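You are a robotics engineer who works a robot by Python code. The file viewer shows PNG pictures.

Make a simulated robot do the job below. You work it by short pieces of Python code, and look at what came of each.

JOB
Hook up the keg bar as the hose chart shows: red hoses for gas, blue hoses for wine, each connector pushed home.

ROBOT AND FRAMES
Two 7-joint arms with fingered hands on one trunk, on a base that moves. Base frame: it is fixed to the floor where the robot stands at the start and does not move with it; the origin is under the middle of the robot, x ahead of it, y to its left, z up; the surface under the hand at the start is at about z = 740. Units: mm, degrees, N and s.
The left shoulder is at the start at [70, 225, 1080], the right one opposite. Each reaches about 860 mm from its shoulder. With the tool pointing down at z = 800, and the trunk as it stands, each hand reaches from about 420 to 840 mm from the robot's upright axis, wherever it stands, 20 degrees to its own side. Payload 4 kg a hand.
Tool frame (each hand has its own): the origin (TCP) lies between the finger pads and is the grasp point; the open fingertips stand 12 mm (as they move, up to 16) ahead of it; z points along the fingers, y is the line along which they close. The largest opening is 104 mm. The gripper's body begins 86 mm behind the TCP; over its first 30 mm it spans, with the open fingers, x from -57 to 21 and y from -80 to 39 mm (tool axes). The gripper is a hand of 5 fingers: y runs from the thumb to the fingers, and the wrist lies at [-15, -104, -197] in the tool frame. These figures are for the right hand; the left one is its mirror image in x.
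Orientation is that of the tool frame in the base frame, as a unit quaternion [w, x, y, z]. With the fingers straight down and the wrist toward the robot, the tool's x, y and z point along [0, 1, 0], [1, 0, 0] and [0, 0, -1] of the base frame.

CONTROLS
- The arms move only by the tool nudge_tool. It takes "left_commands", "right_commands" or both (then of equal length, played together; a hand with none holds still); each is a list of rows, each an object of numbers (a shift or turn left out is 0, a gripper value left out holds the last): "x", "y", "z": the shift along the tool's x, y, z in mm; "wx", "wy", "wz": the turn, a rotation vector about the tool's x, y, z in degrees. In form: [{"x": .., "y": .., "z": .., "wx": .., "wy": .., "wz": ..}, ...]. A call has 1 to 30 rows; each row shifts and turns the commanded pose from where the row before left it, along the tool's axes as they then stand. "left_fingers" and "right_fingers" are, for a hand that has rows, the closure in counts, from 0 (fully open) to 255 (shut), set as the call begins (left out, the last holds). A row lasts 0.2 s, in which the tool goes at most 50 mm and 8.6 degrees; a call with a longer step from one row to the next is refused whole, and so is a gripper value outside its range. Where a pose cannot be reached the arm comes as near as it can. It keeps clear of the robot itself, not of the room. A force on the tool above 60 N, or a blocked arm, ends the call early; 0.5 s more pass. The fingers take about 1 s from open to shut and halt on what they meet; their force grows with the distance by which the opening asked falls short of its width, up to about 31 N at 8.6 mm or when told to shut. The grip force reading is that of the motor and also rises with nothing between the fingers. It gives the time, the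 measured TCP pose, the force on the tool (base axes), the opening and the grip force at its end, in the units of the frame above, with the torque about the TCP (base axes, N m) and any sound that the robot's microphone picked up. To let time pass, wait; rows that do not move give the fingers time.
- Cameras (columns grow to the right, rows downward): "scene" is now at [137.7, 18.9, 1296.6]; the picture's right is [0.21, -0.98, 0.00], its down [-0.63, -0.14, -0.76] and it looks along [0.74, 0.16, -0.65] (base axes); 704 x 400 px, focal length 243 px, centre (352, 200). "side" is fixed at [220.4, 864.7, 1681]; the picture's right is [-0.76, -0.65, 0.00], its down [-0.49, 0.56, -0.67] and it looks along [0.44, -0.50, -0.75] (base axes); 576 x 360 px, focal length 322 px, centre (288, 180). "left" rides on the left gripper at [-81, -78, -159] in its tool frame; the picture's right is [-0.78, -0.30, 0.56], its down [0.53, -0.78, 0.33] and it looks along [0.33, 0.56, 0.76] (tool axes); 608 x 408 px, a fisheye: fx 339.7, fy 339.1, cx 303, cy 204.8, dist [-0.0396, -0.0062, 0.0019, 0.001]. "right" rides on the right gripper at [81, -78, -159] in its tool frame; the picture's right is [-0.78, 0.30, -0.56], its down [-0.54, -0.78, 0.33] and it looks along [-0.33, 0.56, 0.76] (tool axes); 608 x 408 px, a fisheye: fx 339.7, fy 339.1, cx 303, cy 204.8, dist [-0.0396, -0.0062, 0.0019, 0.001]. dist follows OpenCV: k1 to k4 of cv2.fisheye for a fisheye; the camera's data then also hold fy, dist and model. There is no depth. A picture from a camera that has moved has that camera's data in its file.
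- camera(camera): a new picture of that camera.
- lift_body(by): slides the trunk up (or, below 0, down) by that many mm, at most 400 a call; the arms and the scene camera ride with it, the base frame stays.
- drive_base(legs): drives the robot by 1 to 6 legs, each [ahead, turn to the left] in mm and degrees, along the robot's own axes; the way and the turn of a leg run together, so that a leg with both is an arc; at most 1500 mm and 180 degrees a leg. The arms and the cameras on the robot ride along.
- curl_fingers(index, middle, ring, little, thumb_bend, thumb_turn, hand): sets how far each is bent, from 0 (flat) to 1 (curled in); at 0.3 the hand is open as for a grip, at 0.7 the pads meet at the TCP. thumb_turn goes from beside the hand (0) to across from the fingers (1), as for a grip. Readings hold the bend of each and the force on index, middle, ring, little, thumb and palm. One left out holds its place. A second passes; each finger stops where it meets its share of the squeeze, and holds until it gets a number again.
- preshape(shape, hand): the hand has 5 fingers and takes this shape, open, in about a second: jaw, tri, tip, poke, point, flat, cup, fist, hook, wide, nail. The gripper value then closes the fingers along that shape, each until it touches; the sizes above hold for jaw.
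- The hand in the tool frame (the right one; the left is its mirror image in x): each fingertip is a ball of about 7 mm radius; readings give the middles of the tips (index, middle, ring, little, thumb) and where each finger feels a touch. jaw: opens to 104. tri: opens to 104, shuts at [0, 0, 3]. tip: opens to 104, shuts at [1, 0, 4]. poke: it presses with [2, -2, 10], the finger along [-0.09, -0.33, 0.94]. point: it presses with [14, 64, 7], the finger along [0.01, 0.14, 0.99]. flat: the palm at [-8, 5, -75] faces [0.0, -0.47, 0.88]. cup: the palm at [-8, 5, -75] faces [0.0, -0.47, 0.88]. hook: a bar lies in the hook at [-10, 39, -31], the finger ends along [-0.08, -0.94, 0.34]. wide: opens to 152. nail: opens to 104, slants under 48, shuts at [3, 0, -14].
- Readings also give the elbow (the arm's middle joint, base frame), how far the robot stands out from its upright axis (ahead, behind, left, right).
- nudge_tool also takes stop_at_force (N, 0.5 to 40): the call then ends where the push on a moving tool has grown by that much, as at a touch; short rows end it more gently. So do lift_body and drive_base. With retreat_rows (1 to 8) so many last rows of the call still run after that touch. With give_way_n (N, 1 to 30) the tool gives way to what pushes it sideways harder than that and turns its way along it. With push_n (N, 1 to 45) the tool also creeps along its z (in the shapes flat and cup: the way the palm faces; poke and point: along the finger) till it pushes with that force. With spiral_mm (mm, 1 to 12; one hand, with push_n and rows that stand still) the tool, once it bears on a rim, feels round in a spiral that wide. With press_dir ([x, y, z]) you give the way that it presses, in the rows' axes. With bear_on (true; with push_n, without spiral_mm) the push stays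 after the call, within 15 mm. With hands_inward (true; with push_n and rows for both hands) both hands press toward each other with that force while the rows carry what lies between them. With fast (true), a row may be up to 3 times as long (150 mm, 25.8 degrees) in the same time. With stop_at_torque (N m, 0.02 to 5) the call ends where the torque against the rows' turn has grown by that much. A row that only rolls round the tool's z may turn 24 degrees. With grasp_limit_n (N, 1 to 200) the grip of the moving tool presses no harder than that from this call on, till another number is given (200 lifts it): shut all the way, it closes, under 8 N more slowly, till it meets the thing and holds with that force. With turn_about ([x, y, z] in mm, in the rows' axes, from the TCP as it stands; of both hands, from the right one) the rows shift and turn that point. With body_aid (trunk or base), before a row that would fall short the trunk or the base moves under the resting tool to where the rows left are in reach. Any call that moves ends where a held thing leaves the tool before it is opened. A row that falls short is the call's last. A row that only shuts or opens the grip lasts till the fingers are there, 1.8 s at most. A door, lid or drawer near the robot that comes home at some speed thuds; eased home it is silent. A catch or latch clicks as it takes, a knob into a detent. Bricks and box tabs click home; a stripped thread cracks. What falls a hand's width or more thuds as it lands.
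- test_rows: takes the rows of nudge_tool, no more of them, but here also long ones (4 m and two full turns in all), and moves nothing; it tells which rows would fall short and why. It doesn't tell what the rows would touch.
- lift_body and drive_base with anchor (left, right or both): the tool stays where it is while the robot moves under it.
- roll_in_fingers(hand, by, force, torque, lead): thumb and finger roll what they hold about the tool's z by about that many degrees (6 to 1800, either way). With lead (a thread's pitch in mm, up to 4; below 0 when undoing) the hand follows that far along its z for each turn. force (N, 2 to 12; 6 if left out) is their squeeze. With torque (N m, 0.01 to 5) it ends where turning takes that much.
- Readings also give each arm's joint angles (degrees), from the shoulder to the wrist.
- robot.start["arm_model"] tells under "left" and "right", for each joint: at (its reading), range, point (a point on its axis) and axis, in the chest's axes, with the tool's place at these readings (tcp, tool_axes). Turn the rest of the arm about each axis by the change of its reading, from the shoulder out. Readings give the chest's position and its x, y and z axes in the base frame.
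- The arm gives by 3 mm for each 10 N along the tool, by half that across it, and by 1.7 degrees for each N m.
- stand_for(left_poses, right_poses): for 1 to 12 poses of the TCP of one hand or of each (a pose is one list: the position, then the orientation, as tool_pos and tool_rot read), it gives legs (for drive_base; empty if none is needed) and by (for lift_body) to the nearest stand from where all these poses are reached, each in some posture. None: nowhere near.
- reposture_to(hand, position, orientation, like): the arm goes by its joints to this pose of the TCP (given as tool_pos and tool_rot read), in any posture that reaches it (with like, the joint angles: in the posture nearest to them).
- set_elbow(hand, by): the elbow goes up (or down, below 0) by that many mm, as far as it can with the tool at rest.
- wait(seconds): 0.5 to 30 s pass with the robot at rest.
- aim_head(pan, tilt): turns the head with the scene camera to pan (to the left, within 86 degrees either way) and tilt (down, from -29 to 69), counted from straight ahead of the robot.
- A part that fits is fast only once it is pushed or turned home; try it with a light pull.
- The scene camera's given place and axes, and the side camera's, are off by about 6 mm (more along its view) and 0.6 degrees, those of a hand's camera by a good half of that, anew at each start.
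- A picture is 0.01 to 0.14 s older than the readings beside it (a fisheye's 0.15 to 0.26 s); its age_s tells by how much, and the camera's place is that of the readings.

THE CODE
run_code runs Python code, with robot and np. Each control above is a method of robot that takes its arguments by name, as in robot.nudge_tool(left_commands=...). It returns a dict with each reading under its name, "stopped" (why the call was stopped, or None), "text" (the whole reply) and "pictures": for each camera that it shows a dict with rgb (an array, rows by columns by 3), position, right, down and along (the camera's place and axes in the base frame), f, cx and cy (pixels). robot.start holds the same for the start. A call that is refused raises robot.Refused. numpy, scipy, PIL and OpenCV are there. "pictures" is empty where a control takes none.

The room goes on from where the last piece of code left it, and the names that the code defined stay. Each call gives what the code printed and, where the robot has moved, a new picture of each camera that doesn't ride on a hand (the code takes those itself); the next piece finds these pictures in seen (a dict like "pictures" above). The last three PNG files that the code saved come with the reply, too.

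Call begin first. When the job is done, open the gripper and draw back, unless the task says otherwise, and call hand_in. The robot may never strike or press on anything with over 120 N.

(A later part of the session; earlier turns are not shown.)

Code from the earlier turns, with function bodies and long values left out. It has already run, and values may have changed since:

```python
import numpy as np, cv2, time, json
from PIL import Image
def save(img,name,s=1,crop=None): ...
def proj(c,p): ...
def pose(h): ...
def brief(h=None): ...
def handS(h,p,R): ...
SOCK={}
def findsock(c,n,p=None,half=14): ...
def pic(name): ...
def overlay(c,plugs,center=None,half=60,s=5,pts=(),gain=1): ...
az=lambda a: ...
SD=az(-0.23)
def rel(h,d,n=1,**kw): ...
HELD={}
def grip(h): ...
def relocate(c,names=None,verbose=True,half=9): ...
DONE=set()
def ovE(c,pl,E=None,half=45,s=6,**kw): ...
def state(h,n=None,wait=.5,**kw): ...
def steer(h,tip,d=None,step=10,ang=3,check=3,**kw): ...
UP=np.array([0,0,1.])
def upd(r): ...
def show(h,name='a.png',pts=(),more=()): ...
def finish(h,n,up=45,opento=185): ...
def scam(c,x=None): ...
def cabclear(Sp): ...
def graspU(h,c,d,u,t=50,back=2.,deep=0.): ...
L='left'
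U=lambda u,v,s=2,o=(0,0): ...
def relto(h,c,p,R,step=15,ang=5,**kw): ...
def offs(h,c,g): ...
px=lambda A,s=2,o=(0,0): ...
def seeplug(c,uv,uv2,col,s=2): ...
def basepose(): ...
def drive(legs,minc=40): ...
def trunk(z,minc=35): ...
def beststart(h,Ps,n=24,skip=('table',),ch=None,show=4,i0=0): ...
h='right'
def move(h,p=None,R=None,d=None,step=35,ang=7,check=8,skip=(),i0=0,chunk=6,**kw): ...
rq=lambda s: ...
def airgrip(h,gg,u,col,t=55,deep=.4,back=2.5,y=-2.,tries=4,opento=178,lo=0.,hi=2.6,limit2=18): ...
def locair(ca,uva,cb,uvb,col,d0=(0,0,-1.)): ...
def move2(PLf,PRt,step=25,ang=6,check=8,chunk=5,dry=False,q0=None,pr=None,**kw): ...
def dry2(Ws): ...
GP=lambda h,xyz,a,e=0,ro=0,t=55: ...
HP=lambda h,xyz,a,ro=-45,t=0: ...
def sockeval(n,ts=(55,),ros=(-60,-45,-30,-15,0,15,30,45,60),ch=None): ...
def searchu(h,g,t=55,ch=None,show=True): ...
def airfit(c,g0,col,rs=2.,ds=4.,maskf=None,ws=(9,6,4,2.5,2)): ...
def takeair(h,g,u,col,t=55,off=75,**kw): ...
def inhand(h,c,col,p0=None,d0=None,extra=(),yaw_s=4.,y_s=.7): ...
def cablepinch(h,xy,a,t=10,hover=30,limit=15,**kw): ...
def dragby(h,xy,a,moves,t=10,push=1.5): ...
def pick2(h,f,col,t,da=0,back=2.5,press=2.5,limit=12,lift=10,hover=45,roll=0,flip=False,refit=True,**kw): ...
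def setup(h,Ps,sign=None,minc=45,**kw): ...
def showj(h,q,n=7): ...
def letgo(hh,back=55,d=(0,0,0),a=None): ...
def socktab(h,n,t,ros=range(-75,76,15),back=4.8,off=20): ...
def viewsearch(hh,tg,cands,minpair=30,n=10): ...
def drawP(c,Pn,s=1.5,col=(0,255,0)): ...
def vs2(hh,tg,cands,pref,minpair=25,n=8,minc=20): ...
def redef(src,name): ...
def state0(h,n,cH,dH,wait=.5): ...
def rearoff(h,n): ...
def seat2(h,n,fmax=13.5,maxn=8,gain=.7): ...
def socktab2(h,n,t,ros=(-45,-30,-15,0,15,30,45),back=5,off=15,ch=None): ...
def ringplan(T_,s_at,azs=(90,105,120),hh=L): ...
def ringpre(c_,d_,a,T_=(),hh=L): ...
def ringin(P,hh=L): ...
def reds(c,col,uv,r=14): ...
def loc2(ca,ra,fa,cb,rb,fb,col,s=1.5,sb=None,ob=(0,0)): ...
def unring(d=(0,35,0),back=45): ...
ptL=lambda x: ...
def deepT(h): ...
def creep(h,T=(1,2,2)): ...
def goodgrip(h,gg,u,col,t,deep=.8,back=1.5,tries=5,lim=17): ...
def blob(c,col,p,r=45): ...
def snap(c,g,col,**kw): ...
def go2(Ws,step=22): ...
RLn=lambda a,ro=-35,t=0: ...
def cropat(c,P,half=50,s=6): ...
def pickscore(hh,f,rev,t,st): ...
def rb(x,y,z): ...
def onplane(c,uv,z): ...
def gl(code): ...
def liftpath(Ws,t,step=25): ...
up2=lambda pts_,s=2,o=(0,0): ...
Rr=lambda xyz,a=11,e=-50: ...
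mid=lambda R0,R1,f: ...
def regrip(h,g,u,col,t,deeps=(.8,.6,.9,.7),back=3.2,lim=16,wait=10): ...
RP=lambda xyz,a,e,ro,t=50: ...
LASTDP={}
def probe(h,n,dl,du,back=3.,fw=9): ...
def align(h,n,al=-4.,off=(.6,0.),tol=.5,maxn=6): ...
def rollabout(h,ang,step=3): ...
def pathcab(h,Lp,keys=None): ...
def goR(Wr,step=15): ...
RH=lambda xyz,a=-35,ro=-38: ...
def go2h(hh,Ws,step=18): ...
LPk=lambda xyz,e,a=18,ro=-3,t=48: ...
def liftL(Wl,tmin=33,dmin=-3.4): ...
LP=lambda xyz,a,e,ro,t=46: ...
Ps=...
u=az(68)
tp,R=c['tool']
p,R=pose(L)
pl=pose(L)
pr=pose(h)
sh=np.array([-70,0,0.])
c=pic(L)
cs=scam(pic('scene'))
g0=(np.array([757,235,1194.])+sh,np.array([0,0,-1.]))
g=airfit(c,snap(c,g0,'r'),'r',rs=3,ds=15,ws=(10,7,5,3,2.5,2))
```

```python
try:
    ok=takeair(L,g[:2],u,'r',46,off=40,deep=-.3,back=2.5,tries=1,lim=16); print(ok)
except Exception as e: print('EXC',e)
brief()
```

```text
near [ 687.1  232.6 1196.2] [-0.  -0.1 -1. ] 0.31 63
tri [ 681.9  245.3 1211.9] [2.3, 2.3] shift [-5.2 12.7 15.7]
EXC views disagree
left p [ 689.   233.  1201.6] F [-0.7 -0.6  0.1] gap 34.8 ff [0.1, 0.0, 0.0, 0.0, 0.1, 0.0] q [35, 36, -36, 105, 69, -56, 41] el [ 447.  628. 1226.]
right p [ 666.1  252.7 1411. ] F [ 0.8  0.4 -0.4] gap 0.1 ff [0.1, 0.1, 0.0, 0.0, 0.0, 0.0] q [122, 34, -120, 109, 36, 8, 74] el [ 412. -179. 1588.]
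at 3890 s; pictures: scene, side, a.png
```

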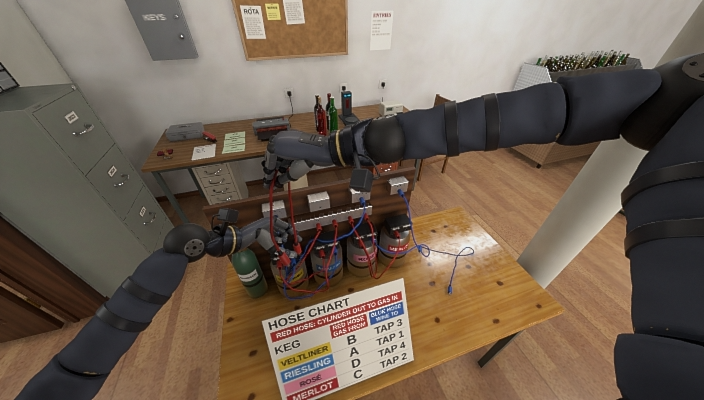

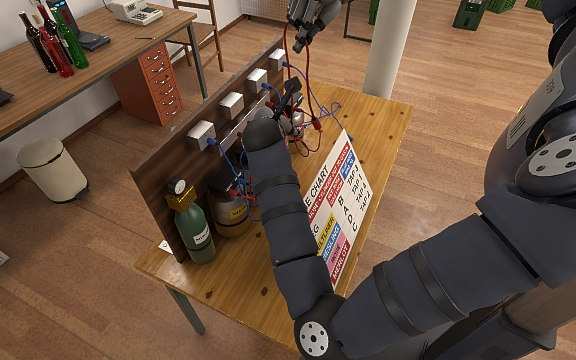

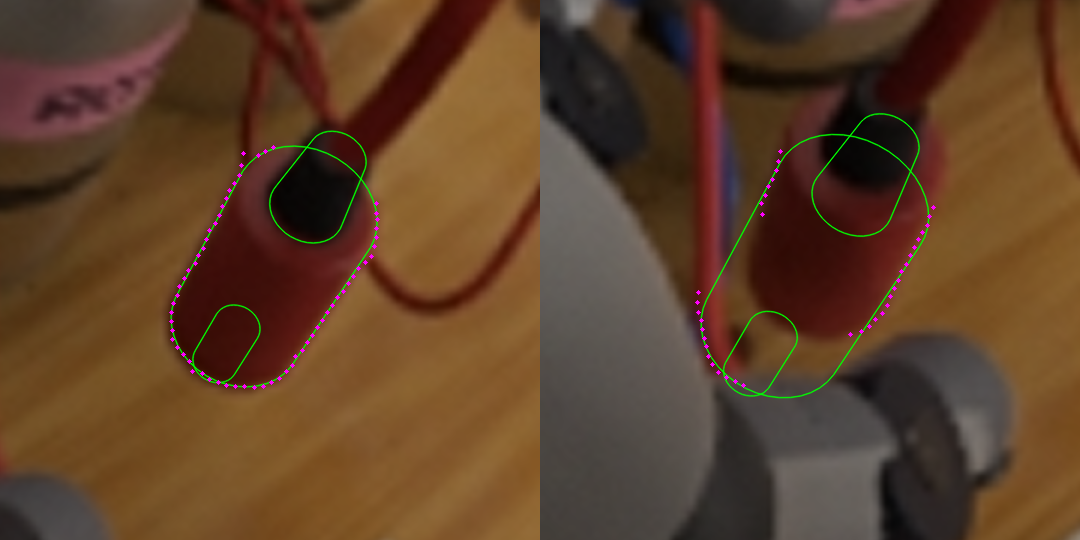

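```python
upd(robot.wait(seconds=3)); c2=pic(L)
g1=(np.array([687.1,232.6,1196.2]),g[1])
g2=airfit(c2,g1,'r',rs=3,ds=6,ws=(6,4,3,2.5,2)); print(g2[:3],len(g2[3]),offs(L,c2,g2))
save(np.hstack([overlay(c2,[g1],half=45,s=6),ovE(c2,g2[:2],g2[3])]),'a.png')
```

```text
(array([ 686.1,  231.1, 1196.8]), array([-0., -0., -1.]), 0.18060136404659646) 63 {'t': 44.6, 'yaw': -0.5, 'ahead': 2.9, 'deep': -1.4, 'y': -2.1}
at 3893 s; pictures: scene, side, a.png
```

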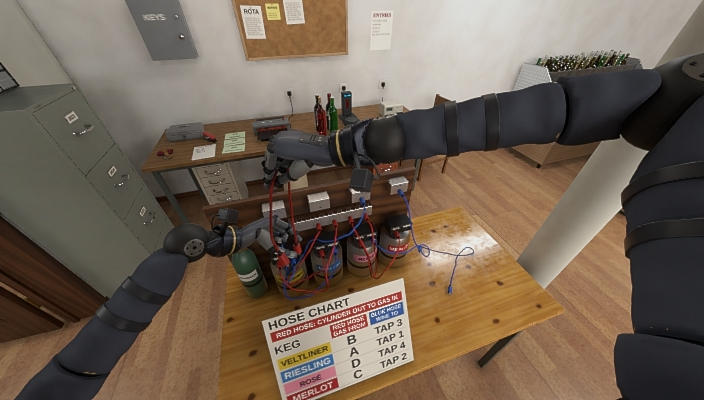

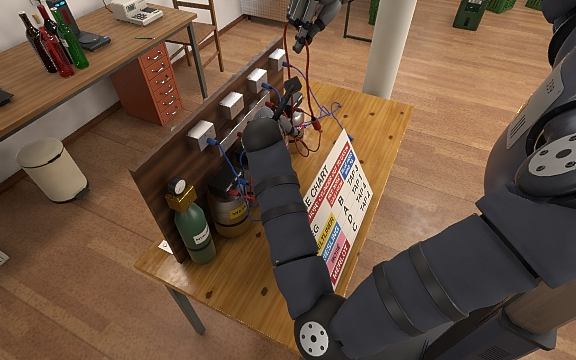

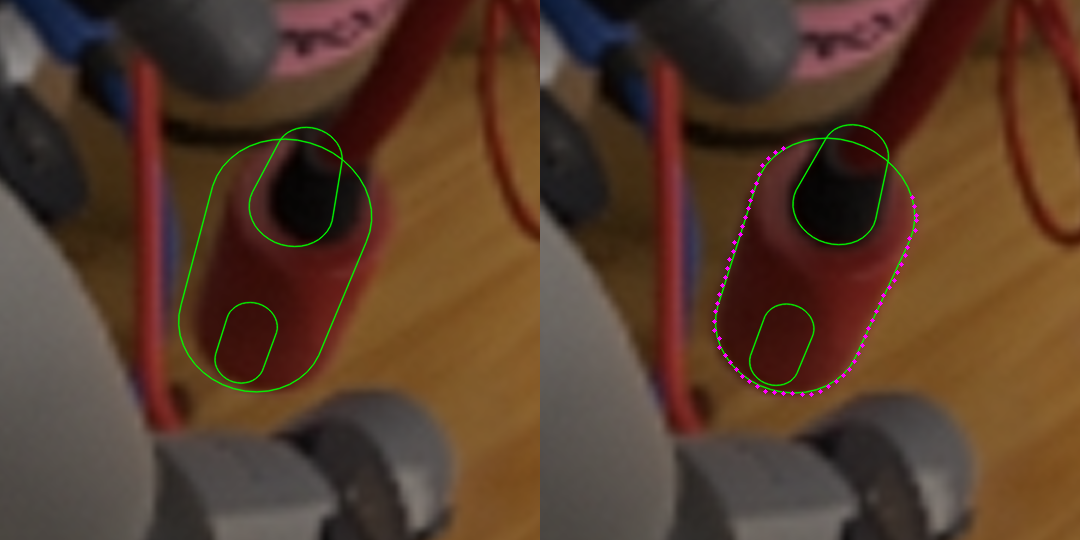

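```python
try:
    ok=goodgrip(L,g2[:2],u,'r',46,deep=-.3,back=2.5,tries=1,lim=16); print(ok)
except Exception as e: print('EXC',e)
brief()
```

```text
0.2 64 {'t': 44.5, 'yaw': -0.6, 'ahead': 2.8, 'deep': -1.4, 'y': -2.1}
   0.19 63 {'t': 45.1, 'yaw': -0.4, 'ahead': 2.5, 'deep': -0.4, 'y': -2.5}
inhand n 29 rms 0.74 b 0.53 t 31.1 yaw 3.7 ahead 4.3 deep 1.2 az 52.9 el -79.1 gap 11.7
left t 3899.9 gap 11.7 [10.3, 0.0, 0.1, 0.0, 10.3, 0.0] tips [[-2.2, 11.3, 4.4], [9.2, -2.3, -59.5], [0.2, -13.2, 2.2]] touch [[-2.3, 7.1, 3.2], None, None, None, [-0.3, -8.0, 1.7]]
   creep [(1.29, np.float64(1.9), np.float64(3.2), 10.3, 14.2, 28), (1.63, np.float64(2.2), np.float64(2.6), 10.3, 14.3, 30), (1.68, np.float64(2.3), np.float64(2.8), 11.1, 15.5, 27)]
   d0 0.70 drift 0.39
True
left p [ 688.5  233.7 1200.8] F [-1.1  0.   0.3] gap 11.1 ff [15.5, 0.0, 0.1, 0.0, 15.4, 0.1] q [35, 36, -36, 105, 69, -56, 41] el [ 447.  628. 1226.]
right p [ 666.1  252.7 1411. ] F [-0.5 -0.3 -0.4] gap 0.1 ff [0.0, 0.0, 0.0, 0.0, 0.1, 0.1] q [122, 34, -120, 109, 36, 8, 74] el [ 412. -179. 1588.]
at 3906 s; pictures: scene, side, a.png
```

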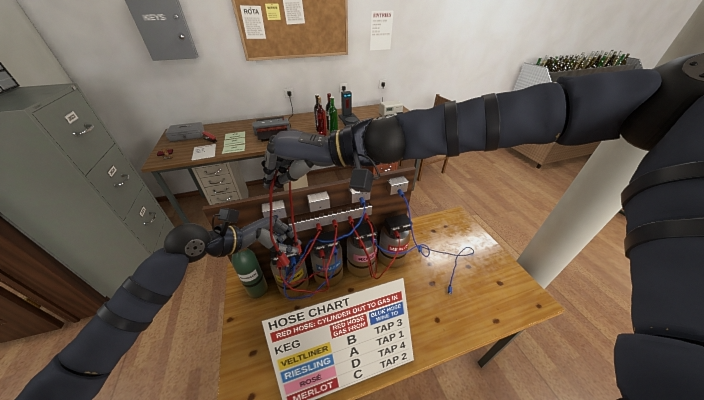

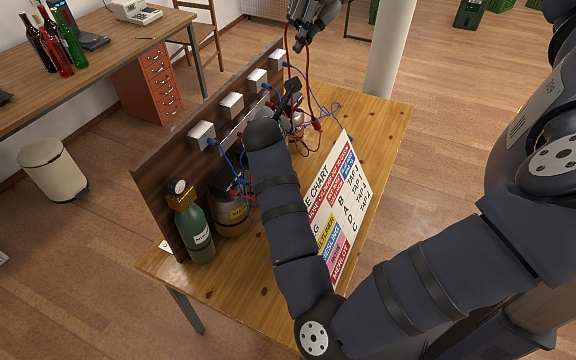

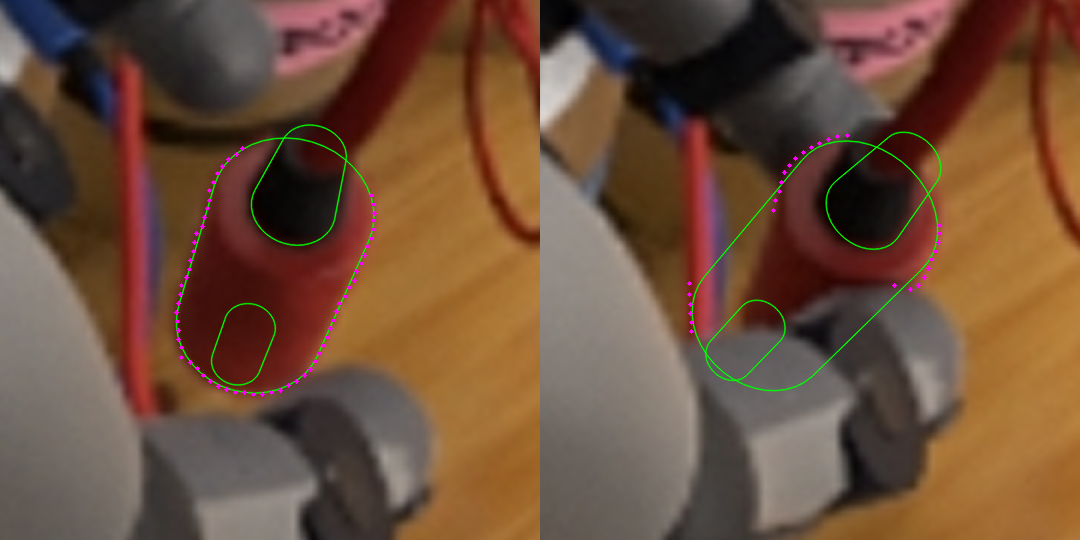

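```python
print(SD,[ (np.round(p[0]),np.round(p[1][:,2],2)) for p in Ps])
print(offs(L,pic(L),(HELD[L]['p'],HELD[L]['dw'])))
Ws=[(LP((730,235,1170),10,-70,10),HP(h,(700,215,1360),-25,-38)),
    (LP((780,230,1135),0,-48,10),HP(h,(735,175,1290),-25,-38)),
    (LP((825,220,1090),0,-25,10),HP(h,(755,140,1215),-25,-38)),
    (LP((850,215,1062),0,-8,10),HP(h,(765,125,1175),-25,-38)),
    (LP((880,215,1040),0,0,10),HP(h,(770,120,1150),-25,-38))]
print(np.round(pose(L)[1],2),np.round(Ws[0][0][1],2))
dry2(Ws)
for a,b in Ws: print(cabclear(handS(L,*a)),cabclear(handS(h,*b)))
```

```text
[ 1. -0.  0.] [(array([ 620.,  560., 1270.]), array([-0.2, -0.7, -0.7])), (array([ 791.,  361., 1199.]), array([-0.2, -0.7, -0.7])), (array([ 751.,  237., 1179.]), array([-0.2, -0.7, -0.7])), (array([ 797.,  231., 1135.]), array([ 0.2, -0.4, -0.9])), (array([ 844.,  215., 1067.]), array([ 0.7,  0.1, -0.7])), (array([ 887.,  215., 1040.]), array([ 0.7,  0.1, -0.7]))]
{'t': 33.2, 'yaw': 9.2, 'ahead': 1.8, 'deep': 1.7, 'y': -0.4}
[[ 0.2  0.9 -0.3]
 [ 0.6 -0.4 -0.7]
 [-0.8 -0.  -0.7]] [[ 0.9  0.  -0.4]
 [ 0.  -1.   0.1]
 [-0.4 -0.1 -0.9]]
True (110.5, 'plugs', 7, 'left') pair 46 {'left': 22, 'right': 25} {'left': [66, 13, -51, 51, 91, -93, -42], 'right': [115, 36, -122, 102, 33, 15, 70]} dist 188
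True (83.2, 'taps', 7, 'left') pair 50 {'left': 23, 'right': 24} {'left': [66, 13, -56, 53, 81, -83, -58], 'right': [105, 36, -123, 91, 30, 24, 64]} dist 165
True (47.3, 'plugs', 10, 'left') pair 49 {'left': 37, 'right': 24} {'left': [60, 16, -60, 64, 66, -62, -59], 'right': [94, 35, -122, 81, 29, 32, 59]} dist 159
True (44.0, 'plugs', 10, 'left') pair 54 {'left': 40, 'right': 25} {'left': [54, 18, -63, 68, 50, -45, -56], 'right': [89, 33, -122, 73, 28, 36, 56]} dist 163
True (25.5, 'taps', 7, 'left') pair 63 {'left': 38, 'right': 25} {'left': [52, 15, -64, 61, 44, -35, -58], 'right': [85, 32, -122, 68, 28, 39, 55]} dist 177
{'b3': (349, 2), 'r3': (298, 0), 'b1': (188, 7), 'r4': (249, 7), 'r2': (184, 7), 'b2': (96, 7)} {'b3': (407, 17), 'r3': (420, 10), 'b1': (321, 10), 'r4': (386, 10), 'r2': (357, 1), 'b2': (267, 1)}
{'b3': (322, 2), 'r3': (267, 2), 'b1': (143, 0), 'r4': (217, 2), 'r2': (140, 0), 'b2': (68, 10)} {'b3': (319, 17), 'r3': (333, 10), 'b1': (233, 10), 'r4': (299, 10), 'r2': (275, 1), 'b2': (206, 0)}
{'b3': (290, 3), 'r3': (225, 2), 'b1': (90, 0), 'r4': (176, 2), 'r2': (79, 0), 'b2': (33, 10)} {'b3': (239, 17), 'r3': (251, 10), 'b1': (149, 10), 'r4': (216, 10), 'r2': (201, 1), 'b2': (166, 0)}
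{'b3': (272, 3), 'r3': (200, 3), 'b1': (61, 2), 'r4': (154, 3), 'r2': (46, 0), 'b2': (29, 10)} {'b3': (200, 17), 'r3': (211, 10), 'b1': (108, 10), 'r4': (174, 10), 'r2': (166, 1), 'b2': (155, 0)}
{'b3': (269, 3), 'r3': (189, 3), 'b1': (40, 0), 'r4': (145, 3), 'r2': (24, 2), 'b2': (19, 11)} {'b3': (179, 17), 'r3': (190, 10), 'b1': (86, 10), 'r4': (150, 10), 'r2': (146, 1), 'b2': (151, 0)}
at 3906 s; pictures: none, as the robot has not moved
```

```python
tp,R=c2['tool']; H=HELD[L]; tt=np.radians(44); H['d']=np.array([np.cos(tt),0,np.sin(tt)])
W0=(graspU(L,(705,235,1185),(0,0,-1.),az(40),t=46),HP(h,(680,235,1385),-25,-38))
try:
    go2h(L,[W0]+Ws[:2])
except Exception as e: print('EXC',e)
show(L)
```

```text
L [ 708.  236. 1190.] [47, 28, -39, 80, 92, -73, 1] 10.5 R [ 678.  235. 1384.] [118, 36, -120, 106, 34, 11, 71] 0.1
inhand n 34 rms 0.27 b 0.55 t 45.7 yaw -0.8 ahead 6.2 deep -0.7 az 90.3 el -89.3 gap 10.5
   F [0.4 0.2 0.6] 15.2
L [ 730.  233. 1175.] [66, 13, -49, 51, 90, -94, -42] 10.5 R [ 700.  212. 1359.] [115, 36, -122, 102, 33, 16, 70] 0.1
inhand n 29 rms 0.47 b 0.49 t 43.7 yaw -0.9 ahead 5.6 deep -0.8 az 12.6 el -67.7 gap 10.5
   F [-0.3 -0.   0.2] 15.6
L [ 777.  231. 1141.] [65, 13, -53, 54, 79, -84, -58] 10.5 R [ 736.  179. 1289.] [104, 36, -122, 91, 30, 23, 64] 0.1
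inhand n 33 rms 0.23 b 0.54 t 45.6 yaw 0.6 ahead 5.6 deep -0.8 az -1.6 el -47.6 gap 10.5
   F [0.3 0.3 0.9] 15.4
at 3914 s; pictures: scene, side, a.png
```

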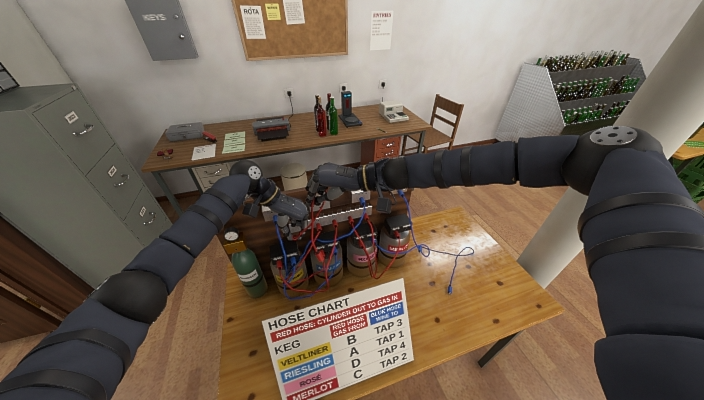

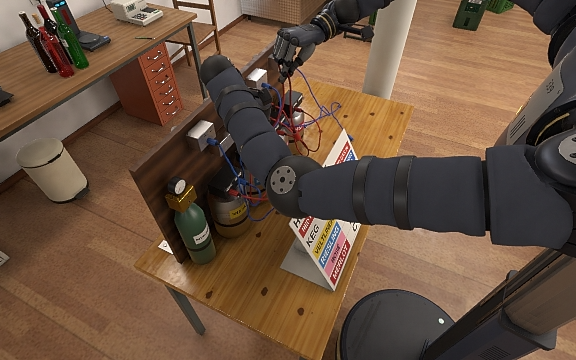

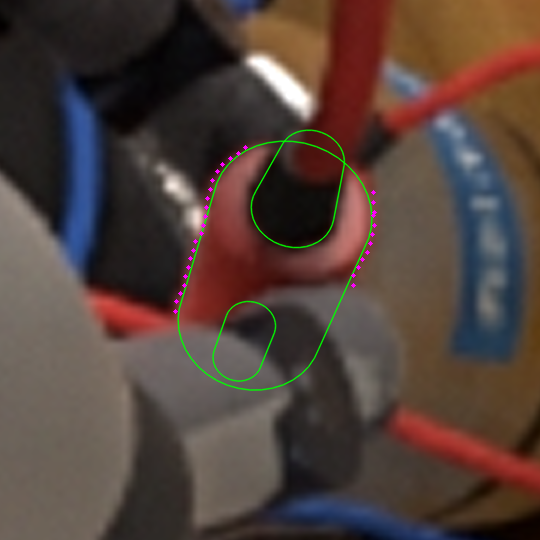

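```python
print(deepT(L)); grip(L)
try:
    go2h(L,Ws[2:4])
except Exception as e: print('EXC',e)
print(deepT(L)); 
c=relocate(pic(L)); Image.fromarray(c['rgb']).resize((1216,816),Image.LANCZOS).save('a.png')
c3=pic(h); Image.fromarray(c3['rgb']).resize((1216,816),Image.LANCZOS).save('b.png')
```

```text
-1.5526239022226689
left t 3913.5 gap 10.5 [15.4, 0.0, 0.1, 0.0, 15.4, 0.0] tips [[-1.1, 11.7, 3.8], [9.2, -2.3, -59.5], [-1.1, -13.2, 1.6]] touch [[-0.6, 6.8, 3.8], None, None, None, [-0.4, -8.1, 2.2]]
L [ 823.  219. 1094.] [59, 16, -58, 63, 65, -62, -60] 10.5 R [ 753.  138. 1216.] [94, 36, -122, 80, 27, 32, 60] 0.1
inhand n 33 rms 0.23 b 0.74 t 47.3 yaw 0.5 ahead 5.9 deep -0.7 az -0.5 el -26.2 gap 10.5
   F [ 0.4  0.4 -0.5] 15.4
L [ 844.  214. 1065.] [53, 18, -62, 68, 49, -46, -57] 10.5 R [ 766.  126. 1175.] [88, 33, -122, 72, 28, 37, 56] 0.1
inhand n 34 rms 0.26 b 0.46 t 49.1 yaw 2.8 ahead 5.2 deep -0.6 az -2.1 el -11.4 gap 10.5
   F [ 0.9 -0.7 -0.3] 15.5
-1.4286785730167306
at 3921 s; pictures: scene, side, a.png, b.png
```

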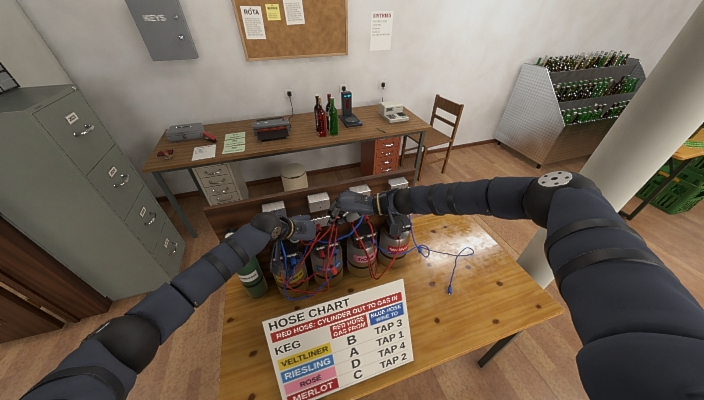

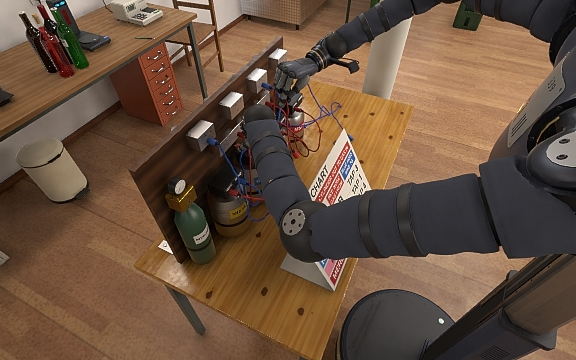

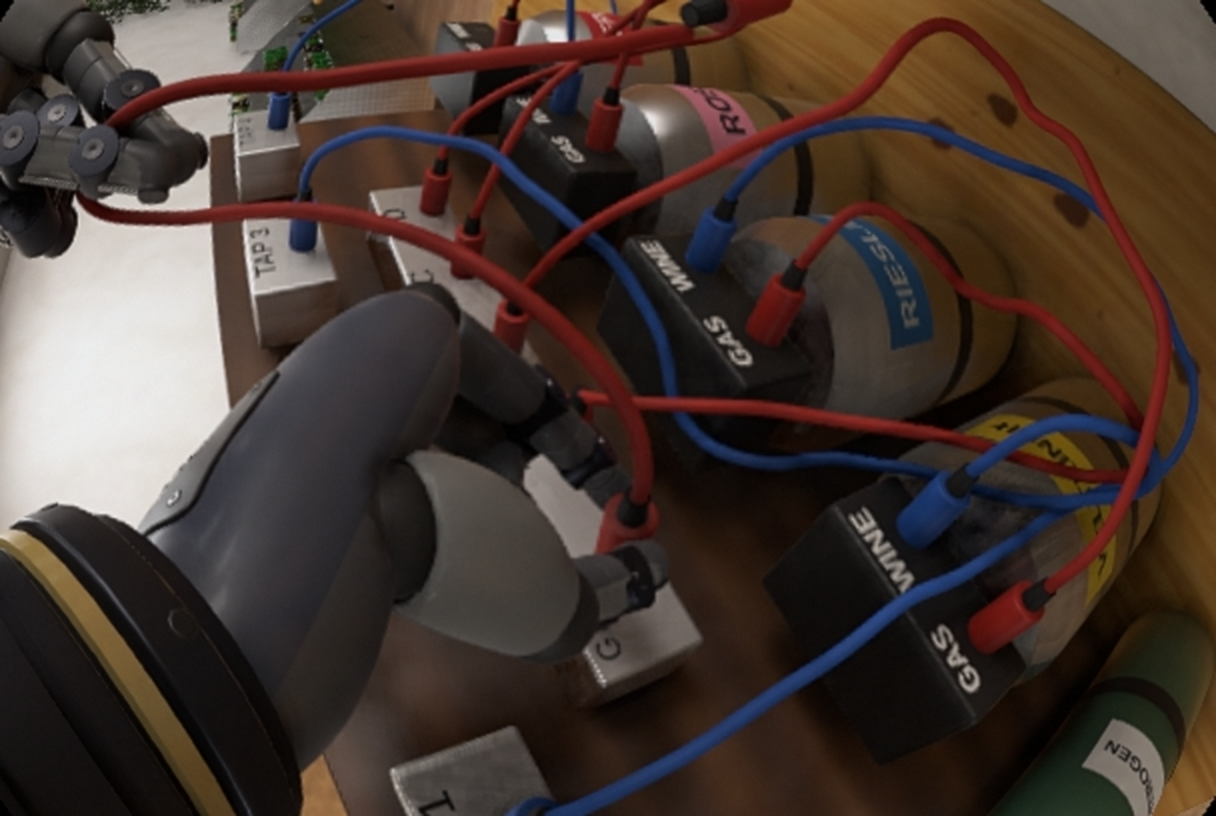

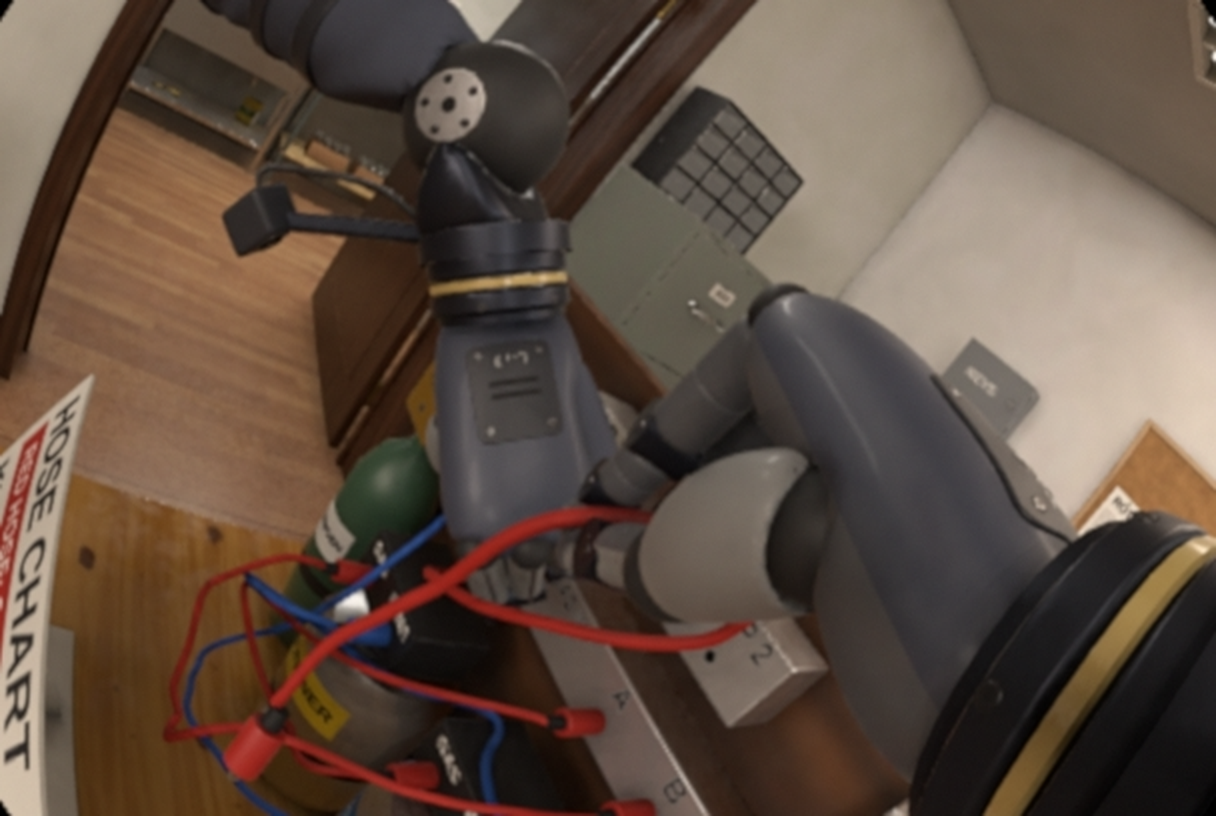

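```python
H=HELD[L]; dl=H['d']; up=np.array([dl[2],0,-dl[0]])
H['c']=np.array([0,H['c'][1],3.3])+2.5*dl+.5*up
for i in range(3): H=state(L,wait=0)
move(h,*Ws[4][1])
steer(L,SOCK['IN']-SD*22+UP*24,SD); H=state(L,'IN')
c=relocate(pic(L)); save(overlay(c,[(H['p'],H['dw'])],half=70,s=6,pts=[SOCK['IN']]),'a.png')
```

```text
inhand n 34 rms 0.20 b 0.46 t 47.5 yaw -0.0 ahead 5.3 deep -0.6 az 0.4 el -9.4 gap 10.5
inhand n 33 rms 0.16 b 0.62 t 47.3 yaw -0.8 ahead 6.3 deep -0.7 az 1.1 el -9.1 gap 10.5
inhand n 34 rms 0.27 b 0.45 t 47.3 yaw -0.4 ahead 6.1 deep -0.7 az 0.7 el -9.1 gap 10.5
inhand n 34 rms 0.23 b 0.04 t 48.2 yaw 2.3 ahead 5.5 deep -0.4 az -2.7 el -1.7 gap 10.5
   tip-sock: along -22.3 left 0.4 up 22.8 reloc [0. 0. 0.] None F [-0.4 -0.8 -0.1] ff 15.5
at 3928 s; pictures: scene, side, a.png
```

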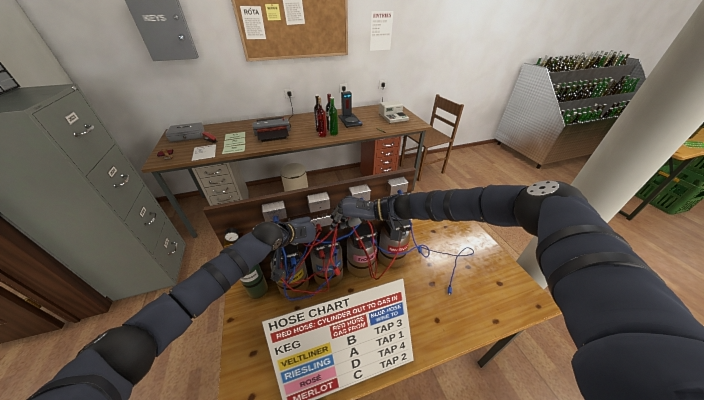

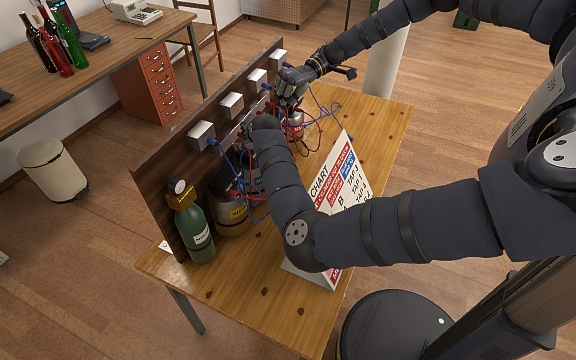

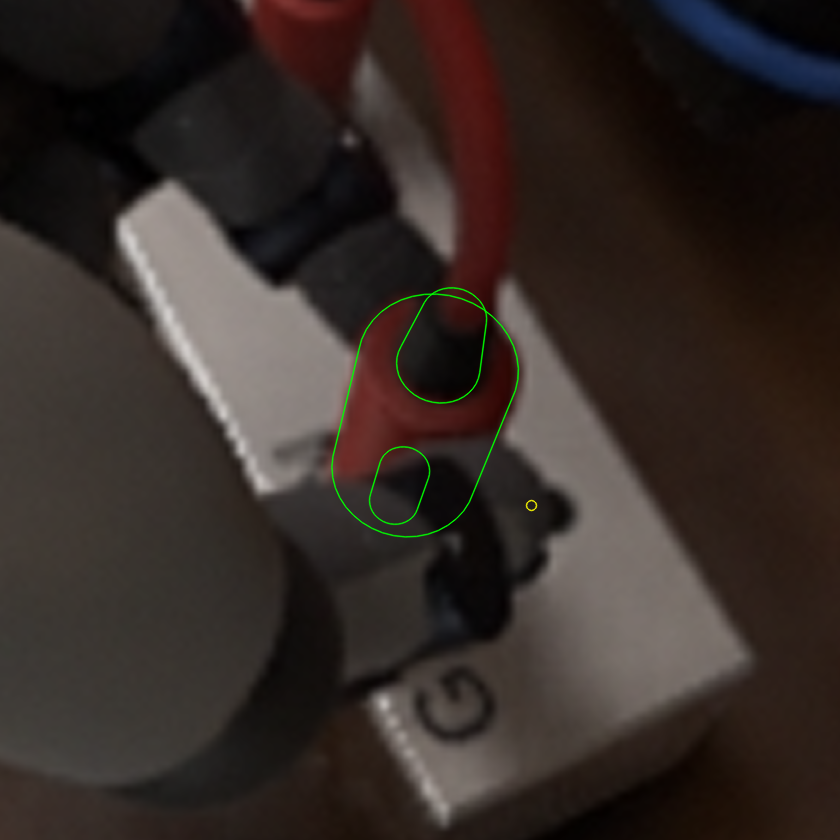

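```python
rel(L,UP*9+SD*4,3); H=state(L,'IN')
c=relocate(pic(L),half=16); save(overlay(c,[(H['p'],H['dw'])],half=70,s=6,pts=[SOCK['IN']]),'a.png'); print(c['dp'],c.get('used'))
print(findsock(pic(L),'IN',half=14)[:3])
```

```text
inhand n 34 rms 0.28 b 0.18 t 46.8 yaw 0.1 ahead 6.0 deep -0.5 az -0.7 el 0.0 gap 10.5
   tip-sock: along -17.6 left -1.3 up 34.8 reloc [ 0.2 -0.8  1.1] ['IN'] F [ 0.4  0.3 -0.4] ff 15.4
reloc left ['IN'] [ 0.1 -1.   1.2] [-0. -1. -0.] rms 0.03
[ 0.1 -1.   1.2 -0.  -0.  -0. ] ['IN']
(array([346.3, 275.6]), 0.9936378598213196, (np.float64(-1.0), np.float64(1.25)))
at 3930 s; pictures: scene, side, a.png
```

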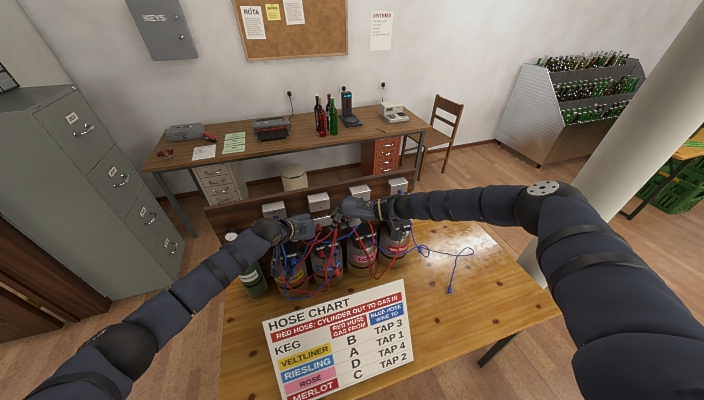

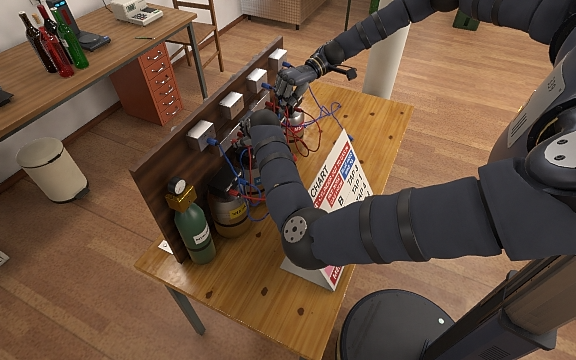

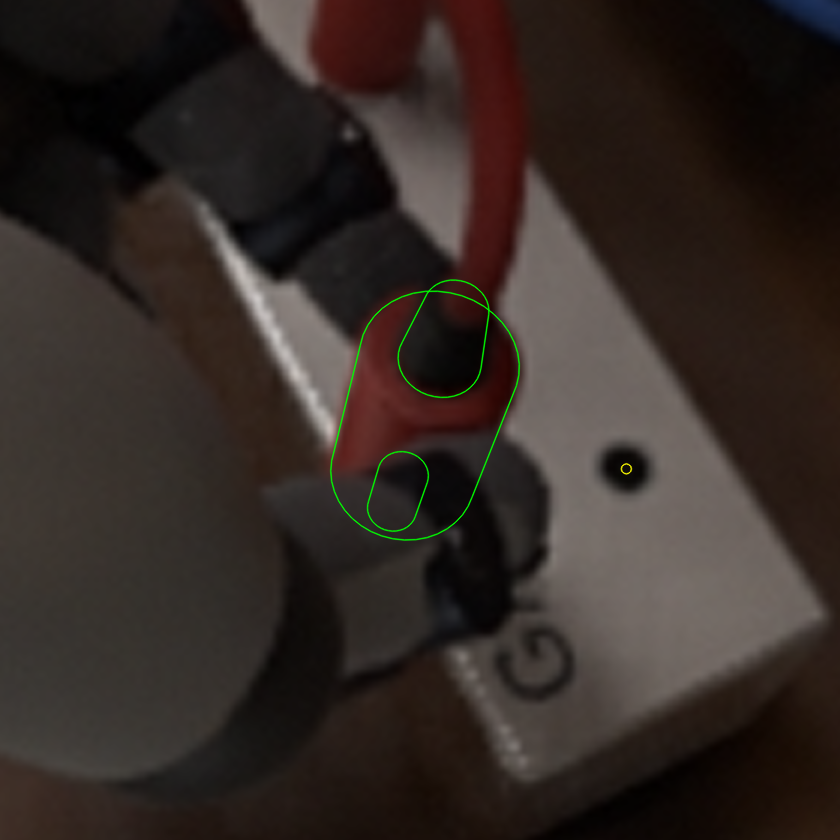

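```python
LASTDP[L]=np.array([.1,-1.,1.3,0,0,0])
H=state(L,'IN'); steer(L,SOCK['IN']-SD*9,SD); H=state(L,'IN')
print(align(L,'IN',off=(-.6,-.3)))
d=probe(L,'IN',0,0,back=0,fw=12); show(L)
```

```text
inhand n 33 rms 0.28 b 0.31 t 46.7 yaw -0.1 ahead 6.3 deep -0.5 az -0.6 el 0.1 gap 10.5
   tip-sock: along -17.4 left -1.4 up 34.8 reloc [ 0.1 -0.8  1.2] ['IN'] F [-0.8  0.   0.5] ff 15.4
inhand n 33 rms 0.16 b 0.36 t 49.7 yaw 1.9 ahead 5.5 deep -0.7 az -1.5 el -3.3 gap 10.5
   tip-sock: along -11.1 left -0.5 up -1.3 reloc [ 0.1 -1.   1.3] None F [-0.2  0.3  0.1] ff 15.4
inhand n 33 rms 0.26 b 0.25 t 49.8 yaw 2.4 ahead 4.9 deep -0.7 az -2.0 el -3.4 gap 10.5
   tip-sock: along -5.4 left -0.3 up -0.8 reloc [ 0.1 -1.   1.3] None F [0.4 0.5 0.3] ff 15.4
True
inhand n 33 rms 0.23 b 0.23 t 48.9 yaw 0.6 ahead 5.7 deep -0.8 az -0.4 el -2.3 gap 10.5
   tip-sock: along -4.7 left 0.6 up -0.4 reloc [ 0.1 -1.   1.3] None F [ 0.2  0.  -0.8] ff 15.5
inhand n 33 rms 0.26 b 0.16 t 53.0 yaw 0.6 ahead 5.7 deep -1.1 az 0.2 el -6.5 gap 11.2
   tip-sock: along 4.4 left -1.1 up -1.1 reloc [ 0.1 -1.   1.3] None F [-0.9 -1.6 -0.2] ff 16.9
probe depth 4.4 stopped in row 12  [ 881.3  214.1 1042.6]
at 3938 s; pictures: scene, side, a.png
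```

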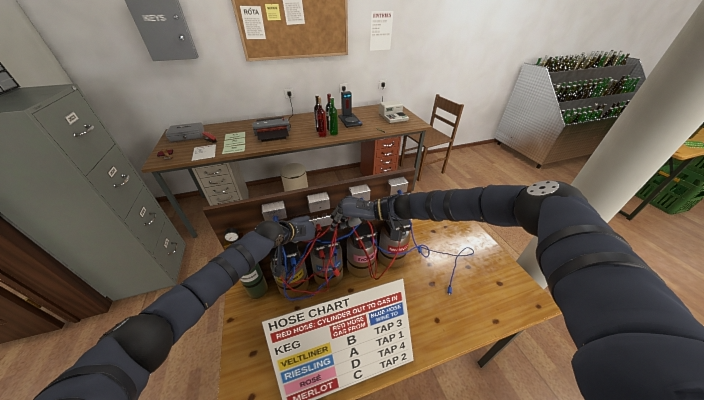

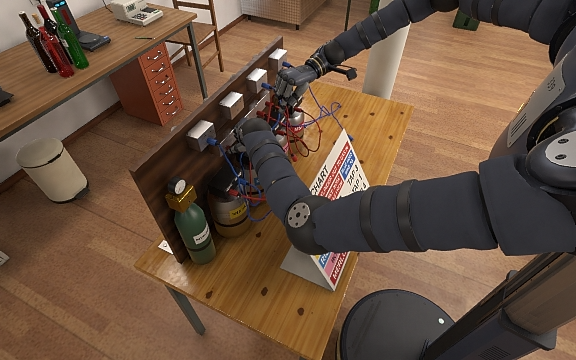

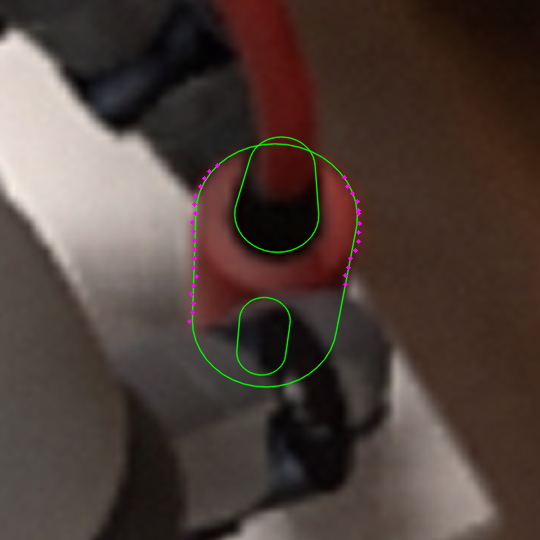

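```python
ok=seat2(L,'IN',lo=-.9,uo=-.8); print('snapped',ok); show(L)
```

```text
rear left -0.5 up 3.6 depth 4.6 fw 3.5
inhand n 33 rms 0.25 b 0.35 t 52.6 yaw 1.4 ahead 5.2 deep -0.9 az -0.7 el -6.2 gap 11.3
   tip-sock: along 5.2 left -1.4 up -1.1 reloc [ 0.1 -1.   1.3] None F [-5.4 -2.2 -0.1] ff 17.4
   rear left -0.2 up 3.4 depth 5.4 fw 3.5
inhand n 34 rms 0.25 b 0.44 t 49.3 yaw -1.1 ahead 6.1 deep -1.4 az 1.1 el -2.4 gap 11.4
   tip-sock: along 6.9 left -1.8 up -1.1 reloc [ 0.1 -1.   1.3] None F [-9.1 -2.4 -0.3] ff 17.7
   rear left -1.7 up 1.2 depth 7.0 fw 2.5
inhand n 33 rms 0.46 b 0.52 t 47.9 yaw 1.5 ahead 5.7 deep -1.2 az -1.7 el -1.5 gap 11.5
   tip-sock: along 8.2 left -1.3 up -3.3 reloc [ 0.1 -1.   1.3] None F [-11.5  -2.6   0.1] ff 18.4
   rear left 0.5 up -1.5 depth 8.3 fw 1.6
  >> 3943.4 ['heard: snap']
inhand n 34 rms 0.18 b 0.40 t 48.0 yaw -0.3 ahead 6.0 deep -1.0 az 0.1 el -1.3 gap 11.5
   tip-sock: along 11.8 left -0.7 up -1.9 reloc [ 0.1 -1.   1.3] None F [-7.8 -2.5 -0.1] ff 18.0
snapped True
at 3944 s; pictures: scene, side, a.png
```

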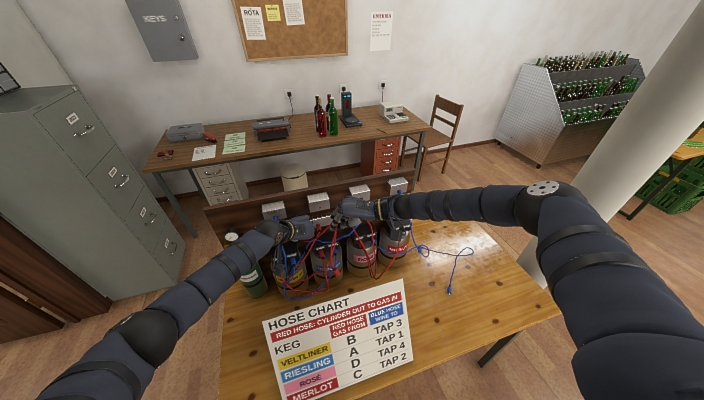

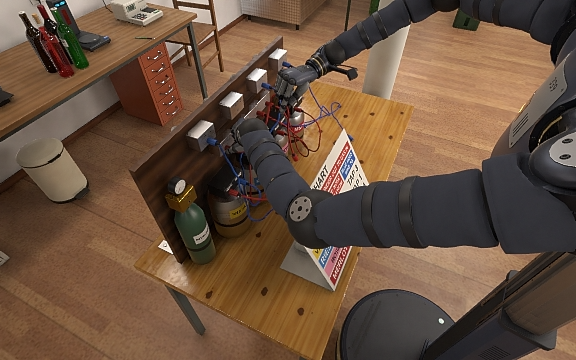

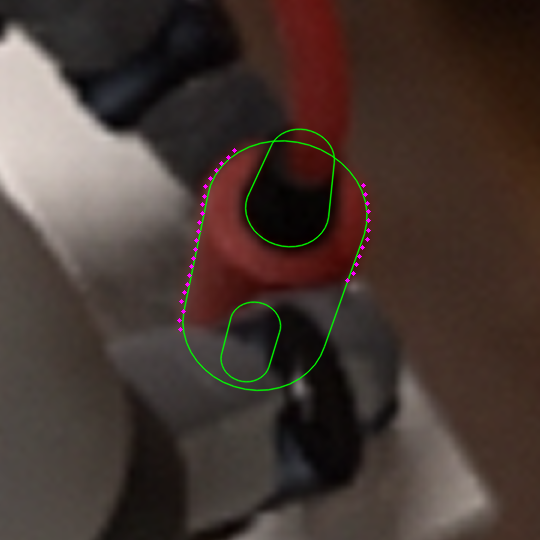

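```python
finish(L,'IN',up=45,opento=195); print(DONE,len(DONE))
p,R=pose(L); move(L,p+np.array([-20,25,50]),R)
c=relocate(pic(L)); Image.fromarray(c['rgb']).resize((1216,816),Image.LANCZOS).save('a.png')
c3=pic(h); Image.fromarray(c3['rgb']).resize((1216,816),Image.LANCZOS).save('b.png'); brief()
```

```text
inhand n 31 rms 0.22 b 0.39 t 48.7 yaw 2.8 ahead 5.7 deep -1.1 az -2.6 el -2.4 gap 11.3
   tip-sock: along 11.5 left -1.5 up -2.1 reloc [ 0.1 -1.   1.3] None F [ 3.3 -1.  -0.3] ff 15.5
pull test [ 3.2 -1.6 -0.3] 11.5
{'G1', 'G3', 'IN', 'T1', 'T4', 'G4', 'W2', 'C', 'T3', 'G2', 'B', 'W1', 'W3', 'D', 'A'} 15
left p [ 840.2  239.2 1131.1] F [ 0.5  0.6 -0.4] gap 24.3 ff [0.0, 0.0, 0.1, 0.0, 0.0, 0.0] q [52, 25, -59, 84, 40, -49, -50] el [ 513.  559. 1268.]
right p [ 769.3  117.1 1149.5] F [-0.3  1.  -0.6] gap 0.1 ff [0.0, 0.0, 0.1, 0.0, 0.1, 0.0] q [84, 32, -121, 68, 28, 39, 55] el [ 457. -175. 1408.]
at 3958 s; pictures: scene, side, a.png, b.png
```

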